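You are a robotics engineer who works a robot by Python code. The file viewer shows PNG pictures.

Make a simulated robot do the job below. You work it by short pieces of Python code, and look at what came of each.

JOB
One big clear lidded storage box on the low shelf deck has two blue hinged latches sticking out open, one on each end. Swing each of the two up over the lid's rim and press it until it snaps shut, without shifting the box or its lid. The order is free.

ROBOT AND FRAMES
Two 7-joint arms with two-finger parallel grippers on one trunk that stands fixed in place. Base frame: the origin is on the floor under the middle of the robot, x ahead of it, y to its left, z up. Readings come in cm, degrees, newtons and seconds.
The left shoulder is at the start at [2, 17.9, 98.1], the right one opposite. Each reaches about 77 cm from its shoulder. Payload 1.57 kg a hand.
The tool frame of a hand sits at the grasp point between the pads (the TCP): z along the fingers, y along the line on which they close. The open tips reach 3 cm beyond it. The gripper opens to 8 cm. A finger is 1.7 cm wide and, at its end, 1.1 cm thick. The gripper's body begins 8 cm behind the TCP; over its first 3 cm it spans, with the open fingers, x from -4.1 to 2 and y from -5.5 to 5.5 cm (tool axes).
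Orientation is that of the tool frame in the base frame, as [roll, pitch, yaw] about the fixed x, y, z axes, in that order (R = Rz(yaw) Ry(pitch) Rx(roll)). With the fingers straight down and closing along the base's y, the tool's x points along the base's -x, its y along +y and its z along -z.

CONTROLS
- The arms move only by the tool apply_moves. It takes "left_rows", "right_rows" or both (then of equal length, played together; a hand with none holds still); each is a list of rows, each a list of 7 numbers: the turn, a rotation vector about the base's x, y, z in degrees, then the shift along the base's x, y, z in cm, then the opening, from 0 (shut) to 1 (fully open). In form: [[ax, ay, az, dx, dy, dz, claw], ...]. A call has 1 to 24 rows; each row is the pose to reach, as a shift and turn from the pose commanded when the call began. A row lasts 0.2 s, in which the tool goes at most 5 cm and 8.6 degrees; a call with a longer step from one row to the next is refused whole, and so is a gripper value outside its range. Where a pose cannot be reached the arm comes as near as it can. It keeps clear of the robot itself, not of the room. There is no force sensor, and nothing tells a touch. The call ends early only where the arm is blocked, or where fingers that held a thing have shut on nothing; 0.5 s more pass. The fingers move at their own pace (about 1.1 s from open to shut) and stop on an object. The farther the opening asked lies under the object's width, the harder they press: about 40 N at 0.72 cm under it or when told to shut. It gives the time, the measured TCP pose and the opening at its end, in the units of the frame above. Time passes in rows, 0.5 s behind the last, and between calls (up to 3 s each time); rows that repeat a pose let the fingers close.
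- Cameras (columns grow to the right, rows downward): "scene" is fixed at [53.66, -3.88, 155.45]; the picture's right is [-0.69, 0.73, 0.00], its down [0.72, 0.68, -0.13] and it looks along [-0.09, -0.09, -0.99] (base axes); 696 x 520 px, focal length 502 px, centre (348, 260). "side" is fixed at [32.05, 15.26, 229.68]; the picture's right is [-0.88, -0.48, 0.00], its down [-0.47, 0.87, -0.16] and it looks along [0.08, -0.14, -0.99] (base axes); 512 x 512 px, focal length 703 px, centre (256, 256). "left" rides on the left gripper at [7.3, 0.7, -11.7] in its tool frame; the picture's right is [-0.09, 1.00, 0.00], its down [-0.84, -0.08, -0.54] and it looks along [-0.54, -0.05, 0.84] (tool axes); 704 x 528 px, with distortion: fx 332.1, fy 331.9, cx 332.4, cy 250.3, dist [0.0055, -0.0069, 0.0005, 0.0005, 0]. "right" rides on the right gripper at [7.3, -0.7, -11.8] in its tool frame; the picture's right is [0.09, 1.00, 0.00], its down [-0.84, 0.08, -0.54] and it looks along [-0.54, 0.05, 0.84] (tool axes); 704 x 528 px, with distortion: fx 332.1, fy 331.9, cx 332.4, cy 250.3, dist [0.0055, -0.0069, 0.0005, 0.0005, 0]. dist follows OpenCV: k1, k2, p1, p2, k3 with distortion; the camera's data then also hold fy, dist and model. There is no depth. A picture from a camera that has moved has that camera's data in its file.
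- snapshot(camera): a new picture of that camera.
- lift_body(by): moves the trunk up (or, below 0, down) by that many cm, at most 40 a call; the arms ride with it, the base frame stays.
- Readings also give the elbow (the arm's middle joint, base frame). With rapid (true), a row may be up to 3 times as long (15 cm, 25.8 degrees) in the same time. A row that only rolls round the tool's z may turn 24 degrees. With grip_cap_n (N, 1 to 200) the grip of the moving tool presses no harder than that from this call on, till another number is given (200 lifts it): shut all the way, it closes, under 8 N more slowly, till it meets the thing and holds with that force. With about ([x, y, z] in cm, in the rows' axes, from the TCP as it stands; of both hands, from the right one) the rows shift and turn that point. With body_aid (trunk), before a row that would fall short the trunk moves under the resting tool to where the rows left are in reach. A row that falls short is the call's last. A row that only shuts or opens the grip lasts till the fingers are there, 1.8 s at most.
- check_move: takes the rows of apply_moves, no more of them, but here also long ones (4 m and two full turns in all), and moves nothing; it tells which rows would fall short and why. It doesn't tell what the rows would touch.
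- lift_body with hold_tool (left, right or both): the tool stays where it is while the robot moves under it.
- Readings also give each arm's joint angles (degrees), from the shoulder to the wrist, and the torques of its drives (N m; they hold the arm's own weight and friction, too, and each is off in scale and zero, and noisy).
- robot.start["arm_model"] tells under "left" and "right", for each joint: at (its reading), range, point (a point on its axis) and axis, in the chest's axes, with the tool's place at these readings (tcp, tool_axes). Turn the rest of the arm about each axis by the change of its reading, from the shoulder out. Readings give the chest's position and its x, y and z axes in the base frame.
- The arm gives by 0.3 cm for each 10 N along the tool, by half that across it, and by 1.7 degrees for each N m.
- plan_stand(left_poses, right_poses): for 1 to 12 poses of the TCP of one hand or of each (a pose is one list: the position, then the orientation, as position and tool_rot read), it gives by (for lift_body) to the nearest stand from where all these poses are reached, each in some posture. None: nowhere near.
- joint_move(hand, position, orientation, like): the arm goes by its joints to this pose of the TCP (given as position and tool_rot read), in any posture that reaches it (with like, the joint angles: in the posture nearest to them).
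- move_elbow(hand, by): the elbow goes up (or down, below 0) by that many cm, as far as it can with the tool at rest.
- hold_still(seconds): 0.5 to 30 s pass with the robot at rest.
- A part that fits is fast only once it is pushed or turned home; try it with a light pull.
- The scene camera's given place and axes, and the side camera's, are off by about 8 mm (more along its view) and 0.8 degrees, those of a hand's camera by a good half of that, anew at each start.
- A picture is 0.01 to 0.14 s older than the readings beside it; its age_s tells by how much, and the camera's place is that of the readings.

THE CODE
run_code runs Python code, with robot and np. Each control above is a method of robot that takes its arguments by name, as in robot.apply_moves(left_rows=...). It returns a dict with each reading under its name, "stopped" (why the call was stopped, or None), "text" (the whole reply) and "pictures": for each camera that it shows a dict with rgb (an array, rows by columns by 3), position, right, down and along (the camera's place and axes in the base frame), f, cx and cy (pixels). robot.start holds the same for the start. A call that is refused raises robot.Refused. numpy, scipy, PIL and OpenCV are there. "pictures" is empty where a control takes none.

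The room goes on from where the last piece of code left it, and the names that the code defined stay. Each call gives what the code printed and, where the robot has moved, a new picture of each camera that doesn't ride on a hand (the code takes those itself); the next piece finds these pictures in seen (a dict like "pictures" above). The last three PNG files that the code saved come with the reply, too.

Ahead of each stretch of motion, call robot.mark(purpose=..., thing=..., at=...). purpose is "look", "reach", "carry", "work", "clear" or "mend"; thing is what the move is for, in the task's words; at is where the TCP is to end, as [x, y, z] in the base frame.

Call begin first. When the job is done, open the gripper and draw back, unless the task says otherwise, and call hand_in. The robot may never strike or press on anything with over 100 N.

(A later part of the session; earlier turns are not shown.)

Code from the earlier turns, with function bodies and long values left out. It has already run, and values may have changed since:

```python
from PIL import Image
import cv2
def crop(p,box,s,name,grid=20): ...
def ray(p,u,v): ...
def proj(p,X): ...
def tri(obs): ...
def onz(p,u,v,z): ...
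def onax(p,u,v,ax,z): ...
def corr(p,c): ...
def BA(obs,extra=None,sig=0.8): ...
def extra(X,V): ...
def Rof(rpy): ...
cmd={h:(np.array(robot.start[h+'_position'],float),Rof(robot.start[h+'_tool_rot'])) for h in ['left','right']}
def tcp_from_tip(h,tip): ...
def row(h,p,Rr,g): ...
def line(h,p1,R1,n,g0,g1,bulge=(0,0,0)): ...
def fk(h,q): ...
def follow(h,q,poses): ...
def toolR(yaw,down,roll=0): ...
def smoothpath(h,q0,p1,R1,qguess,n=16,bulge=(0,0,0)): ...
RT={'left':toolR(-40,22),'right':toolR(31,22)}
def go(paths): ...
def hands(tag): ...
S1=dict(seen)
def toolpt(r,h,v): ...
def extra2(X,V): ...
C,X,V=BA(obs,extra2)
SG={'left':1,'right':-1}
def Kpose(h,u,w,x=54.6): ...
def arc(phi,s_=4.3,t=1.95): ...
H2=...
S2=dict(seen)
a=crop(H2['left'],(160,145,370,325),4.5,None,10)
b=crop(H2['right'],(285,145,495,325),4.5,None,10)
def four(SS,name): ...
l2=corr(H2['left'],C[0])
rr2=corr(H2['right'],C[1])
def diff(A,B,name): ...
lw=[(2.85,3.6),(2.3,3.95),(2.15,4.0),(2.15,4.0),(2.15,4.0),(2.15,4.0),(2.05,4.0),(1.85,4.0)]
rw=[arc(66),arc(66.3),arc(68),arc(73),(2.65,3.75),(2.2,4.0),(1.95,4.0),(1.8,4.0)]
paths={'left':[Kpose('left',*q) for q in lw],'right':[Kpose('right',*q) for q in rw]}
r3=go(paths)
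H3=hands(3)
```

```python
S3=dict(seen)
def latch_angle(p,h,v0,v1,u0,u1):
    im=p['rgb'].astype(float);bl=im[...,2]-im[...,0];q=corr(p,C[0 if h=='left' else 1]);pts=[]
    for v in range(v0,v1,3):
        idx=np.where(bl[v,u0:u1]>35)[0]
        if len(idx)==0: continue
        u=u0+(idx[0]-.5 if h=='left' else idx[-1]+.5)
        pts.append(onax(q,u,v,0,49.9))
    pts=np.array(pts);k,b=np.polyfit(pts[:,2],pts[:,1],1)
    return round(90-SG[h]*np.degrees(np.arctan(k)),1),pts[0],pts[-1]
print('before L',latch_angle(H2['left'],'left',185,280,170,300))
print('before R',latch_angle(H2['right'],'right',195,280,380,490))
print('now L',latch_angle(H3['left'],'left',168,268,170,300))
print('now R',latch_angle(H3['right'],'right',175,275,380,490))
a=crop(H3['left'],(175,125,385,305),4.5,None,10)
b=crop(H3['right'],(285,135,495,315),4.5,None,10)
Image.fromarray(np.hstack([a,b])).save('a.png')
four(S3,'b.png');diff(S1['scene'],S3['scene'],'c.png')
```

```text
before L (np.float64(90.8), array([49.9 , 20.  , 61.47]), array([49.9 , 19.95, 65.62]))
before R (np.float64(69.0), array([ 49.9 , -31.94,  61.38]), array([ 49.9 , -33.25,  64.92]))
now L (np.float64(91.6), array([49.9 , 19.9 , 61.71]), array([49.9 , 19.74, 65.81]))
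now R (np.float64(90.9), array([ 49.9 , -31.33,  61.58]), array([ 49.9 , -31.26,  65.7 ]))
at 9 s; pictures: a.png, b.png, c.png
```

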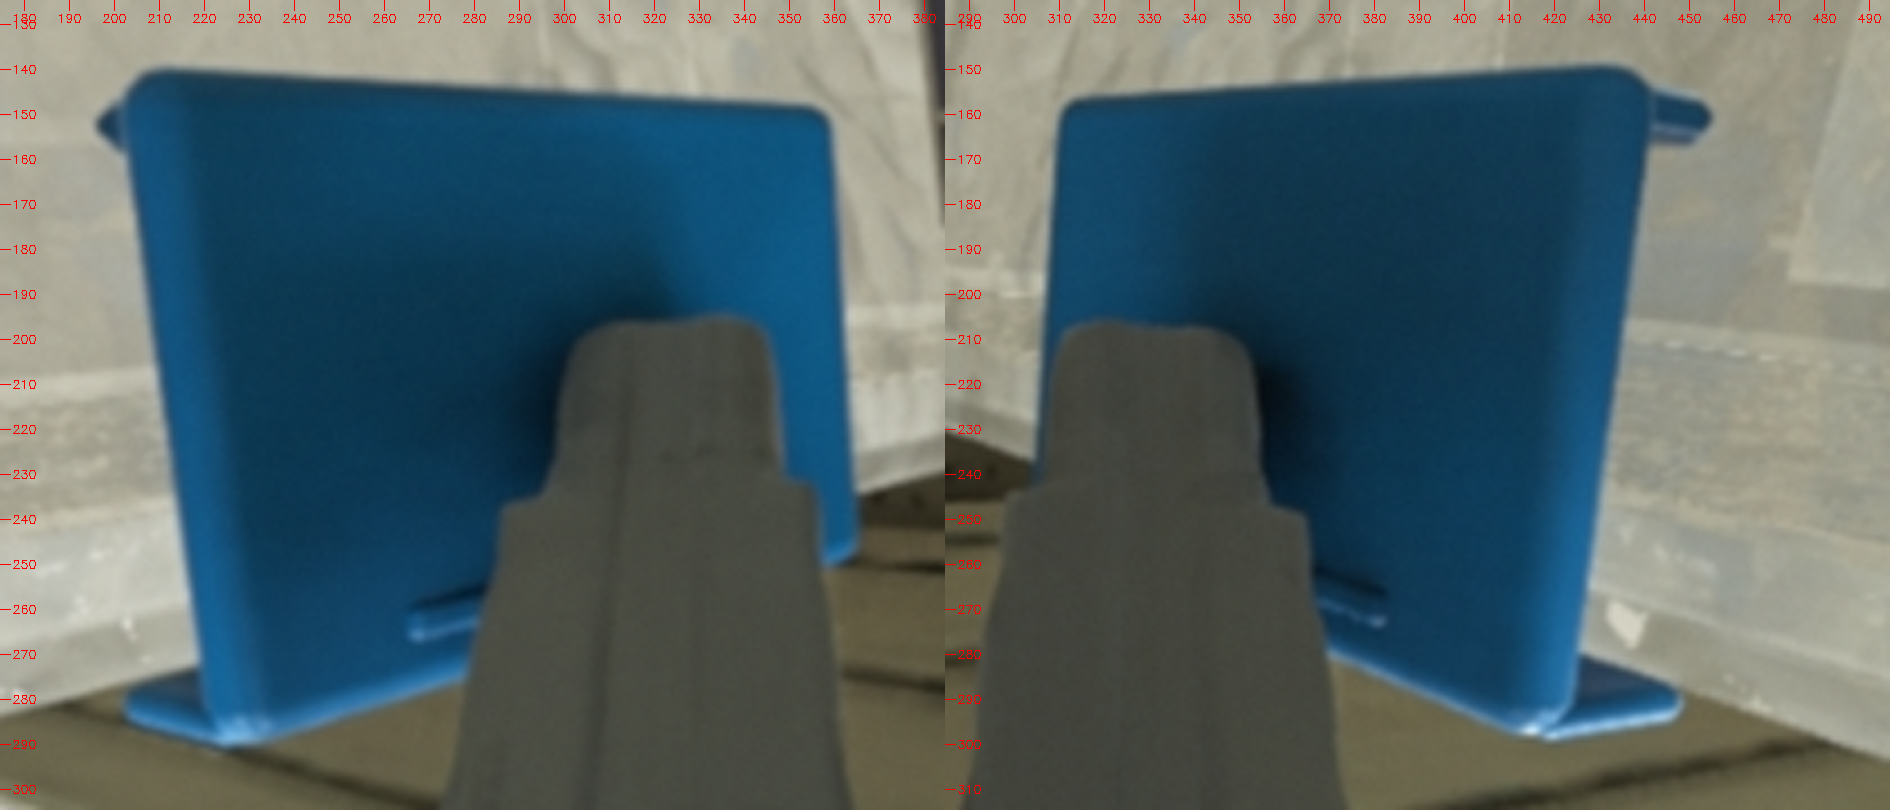

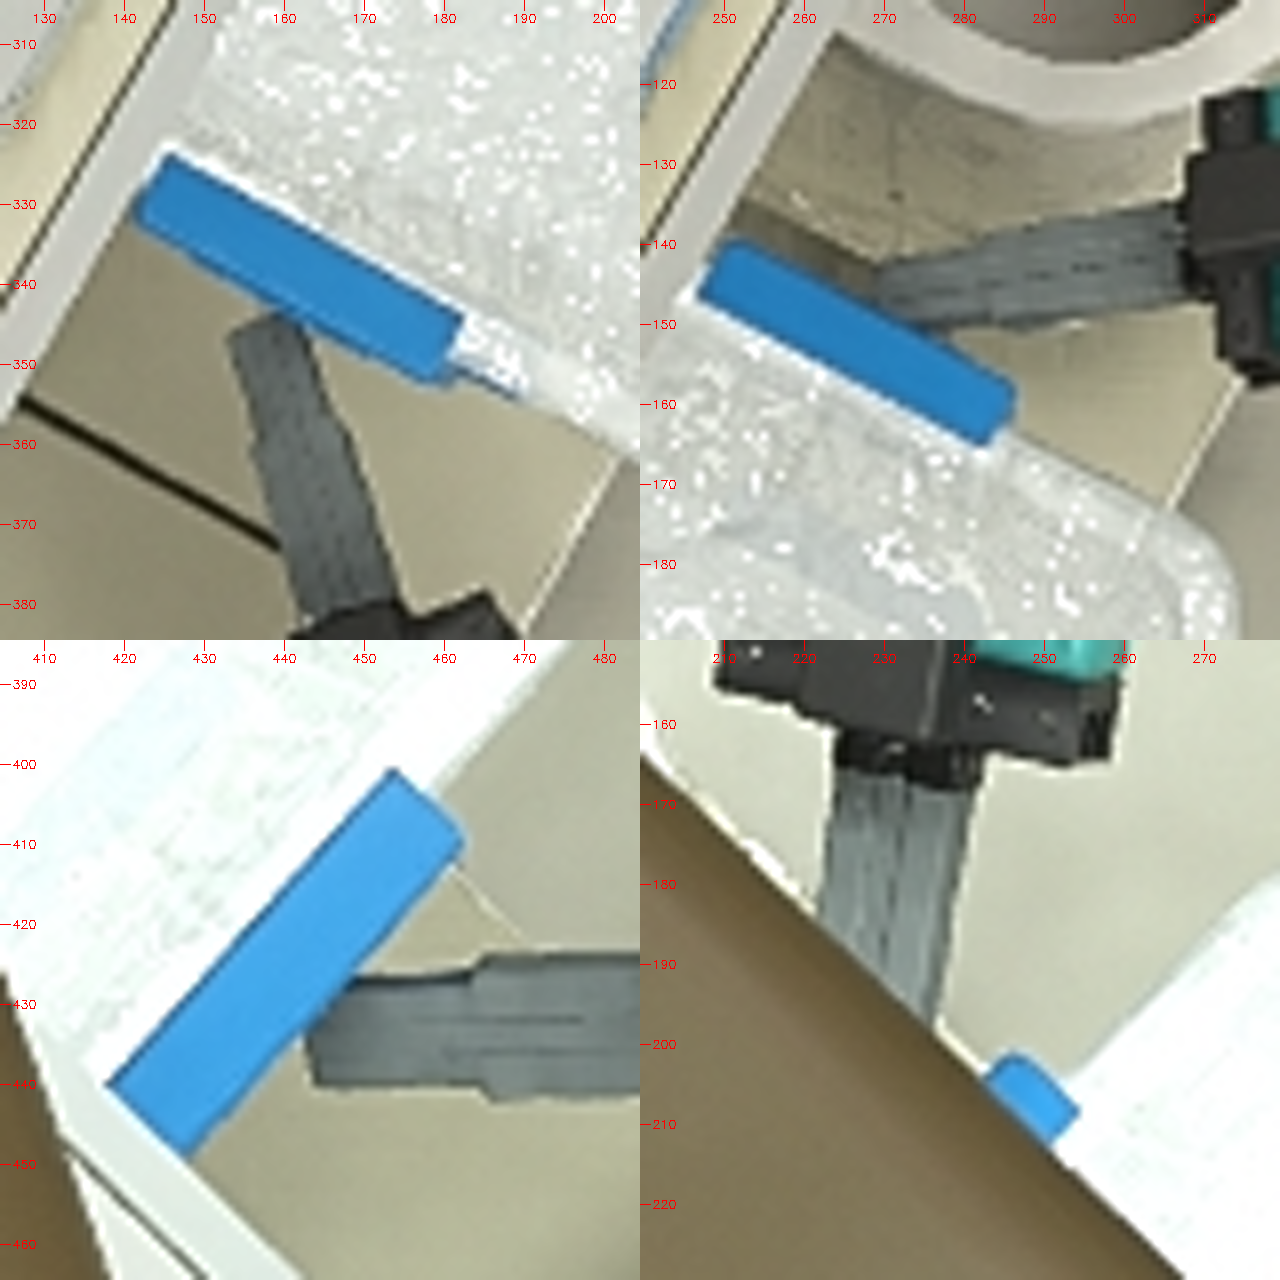

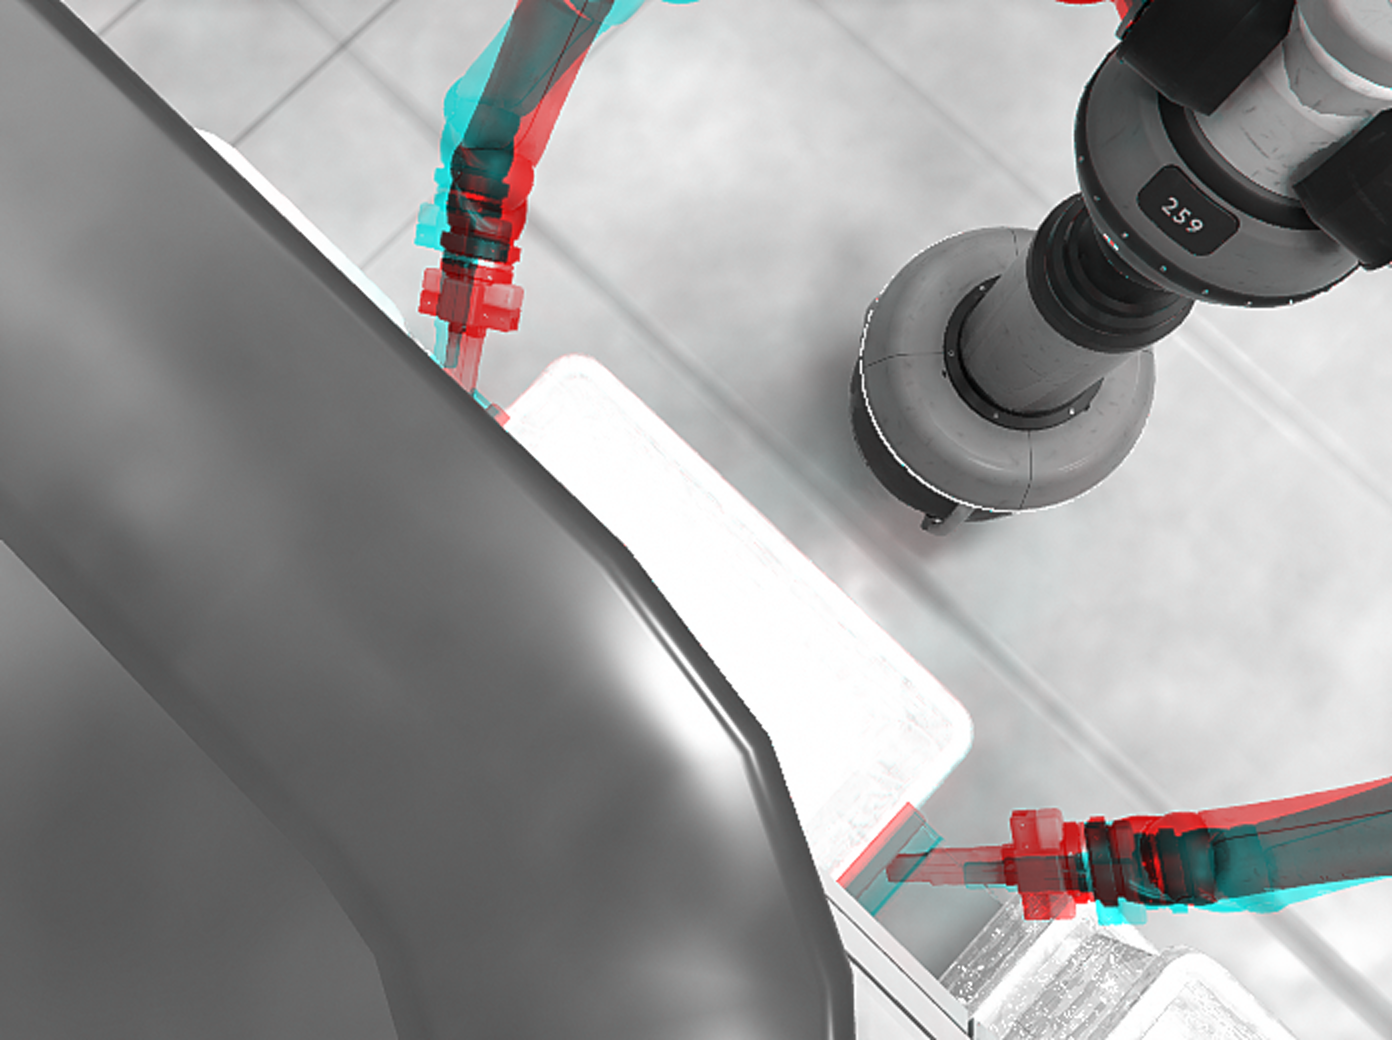

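```python
steps=[(-0.3,0.8,0.1,0),(-1.2,2.4,0.4,0),(-2.8,4.4,0.9,.15),(-4.8,6.2,1.4,.35),(-6.8,7.6,1.9,.55),(-8.5,8.5,2.2,.75),(-9.6,8.9,2.4,.9),(-10,9,2.5,1)]
paths={h:[(cmd[h][0]+np.array([a,SG[h]*b,c]),RT[h],g) for a,b,c,g in steps] for h in cmd}
for h in cmd: print(h,follow(h,r3[h+'_joint angles'],paths[h])[-1])
ck=robot.check_move(**{h+'_rows':[row(h,*q) for q in paths[h]] for h in paths});print(ck['text'])
if 'every row is in reach' in ck['text']:
    robot.mark(purpose='clear',thing='the two blue latches',at=[float(v) for v in paths['right'][-1][0]])
    r4=go(paths)
    H4=hands(4)
```

```text
left (array([  83.,   79., -130.,   91.,   38.,   32.,   34.]), np.float64(0.0), array([10., 46., 95.]))
right (array([  76.,   81., -126.,   73., -145.,  -44., -136.]), np.float64(0.0), array([  8., -46.,  95.]))
every row is in reach
clock: 10.7
left_position: [42.94, 31.7, 67.69]
left_tool_rot: [-179.8, 67.8, 140.3]
left_width: 7.97
left_joint angles: [80.9, 78.9, -127.4, 91.0, 36.9, 31.9, 34.7]
left_joint torques: [5.82, -0.5, 5.82, -0.65, 0.26, 0.84, 0.05]
left_elbow: [9.5, 46.19, 95.03]
right_position: [42.53, -43.49, 67.84]
right_tool_rot: [-179.4, 67.9, -148.5]
right_width: 7.99
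right_joint angles: [75.5, 81.3, -124.5, 73.3, -146.0, -43.6, -135.9]
right_joint torques: [6.15, 3.01, 3.12, -1.59, 0.4, -0.74, 0.06]
right_elbow: [8.32, -46.04, 95.15]
left joints allow a turn about the tool's z of: [220.0, -140.0]
right joints allow a turn about the tool's z of: [310.0, -40.0]
trunk travel left (down, up): [-3.4, 53.6]
chest position: [0.01, 0.05, 98.08]
chest axes: [[1.0, 0.0, 0.0], [0.0, 1.0, 0.0], [0.0, 0.0, 1.0]]
at 11 s; pictures: scene, side, left4.png, right4.png
```

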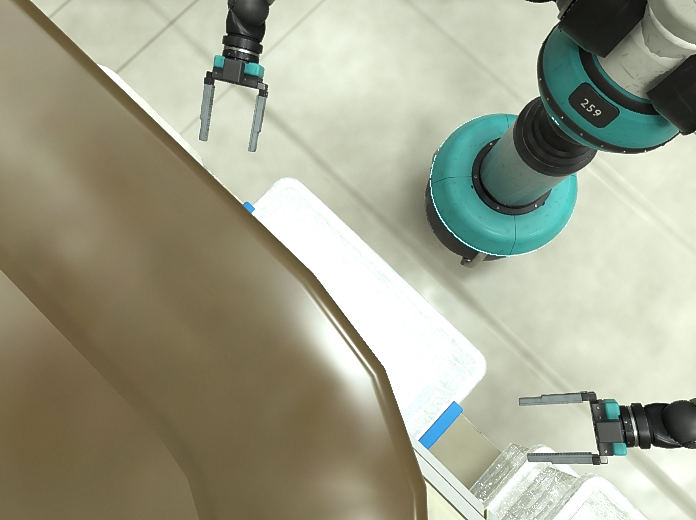

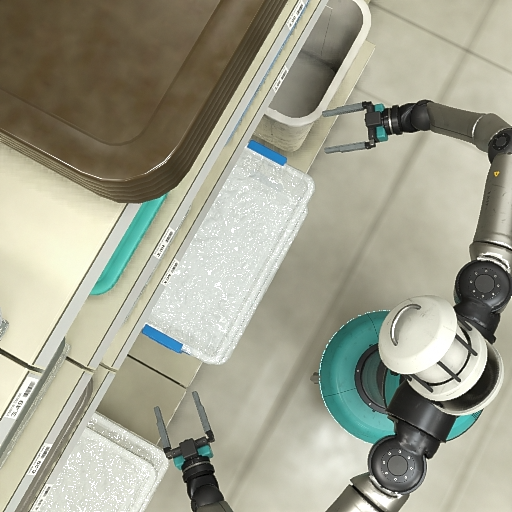

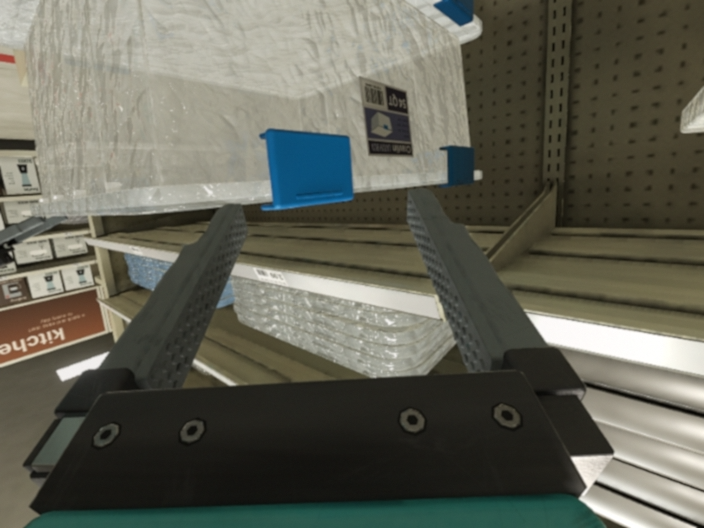

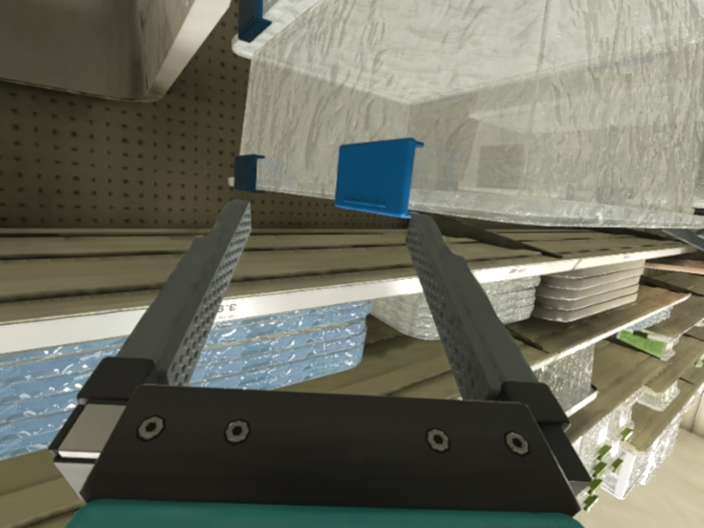

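```python
print('L',latch_angle(H4['left'],'left',143,200,250,330))
print('R',latch_angle(H4['right'],'right',152,208,370,440))
def edge(p,c,n):
    g=p['rgb'].astype(np.float32)[...,2];n=np.array(n)/np.linalg.norm(n);t=np.array([-n[1],n[0]]);s_=np.linspace(-6,6,121)
    pr=np.mean([cv2.remap(g,(c[0]+k*t[0]+s_*n[0]).astype(np.float32)[None],(c[1]+k*t[1]+s_*n[1]).astype(np.float32)[None],cv2.INTER_LINEAR)[0] for k in range(-6,7)],0)
    return s_[np.argmax(pr<(pr[:10].mean()+pr[-10:].mean())/2)]
for nm,c,n in [('left end',(468,392),(.73,.68)),('right end',(265,192),(-.73,-.68)),('front R',(320,200),(.69,-.72)),('front L',(450,322),(.69,-.72))]:
    print(nm,round((edge(seen['scene'],c,n)-edge(S1['scene'],c,n))*0.178,2),'cm outward')
```

```text
L (np.float64(90.4), array([49.9 , 19.85, 61.76]), array([49.9 , 19.82, 65.91]))
R (np.float64(91.2), array([ 49.9 , -31.52,  61.64]), array([ 49.9 , -31.42,  65.81]))
left end 0.14 cm outward
right end -0.14 cm outward
front R -0.05 cm outward
front L -0.12 cm outward
at 11 s; pictures: none, as the robot has not moved
```

Request:
hand_in()

```text
Handed in.
```

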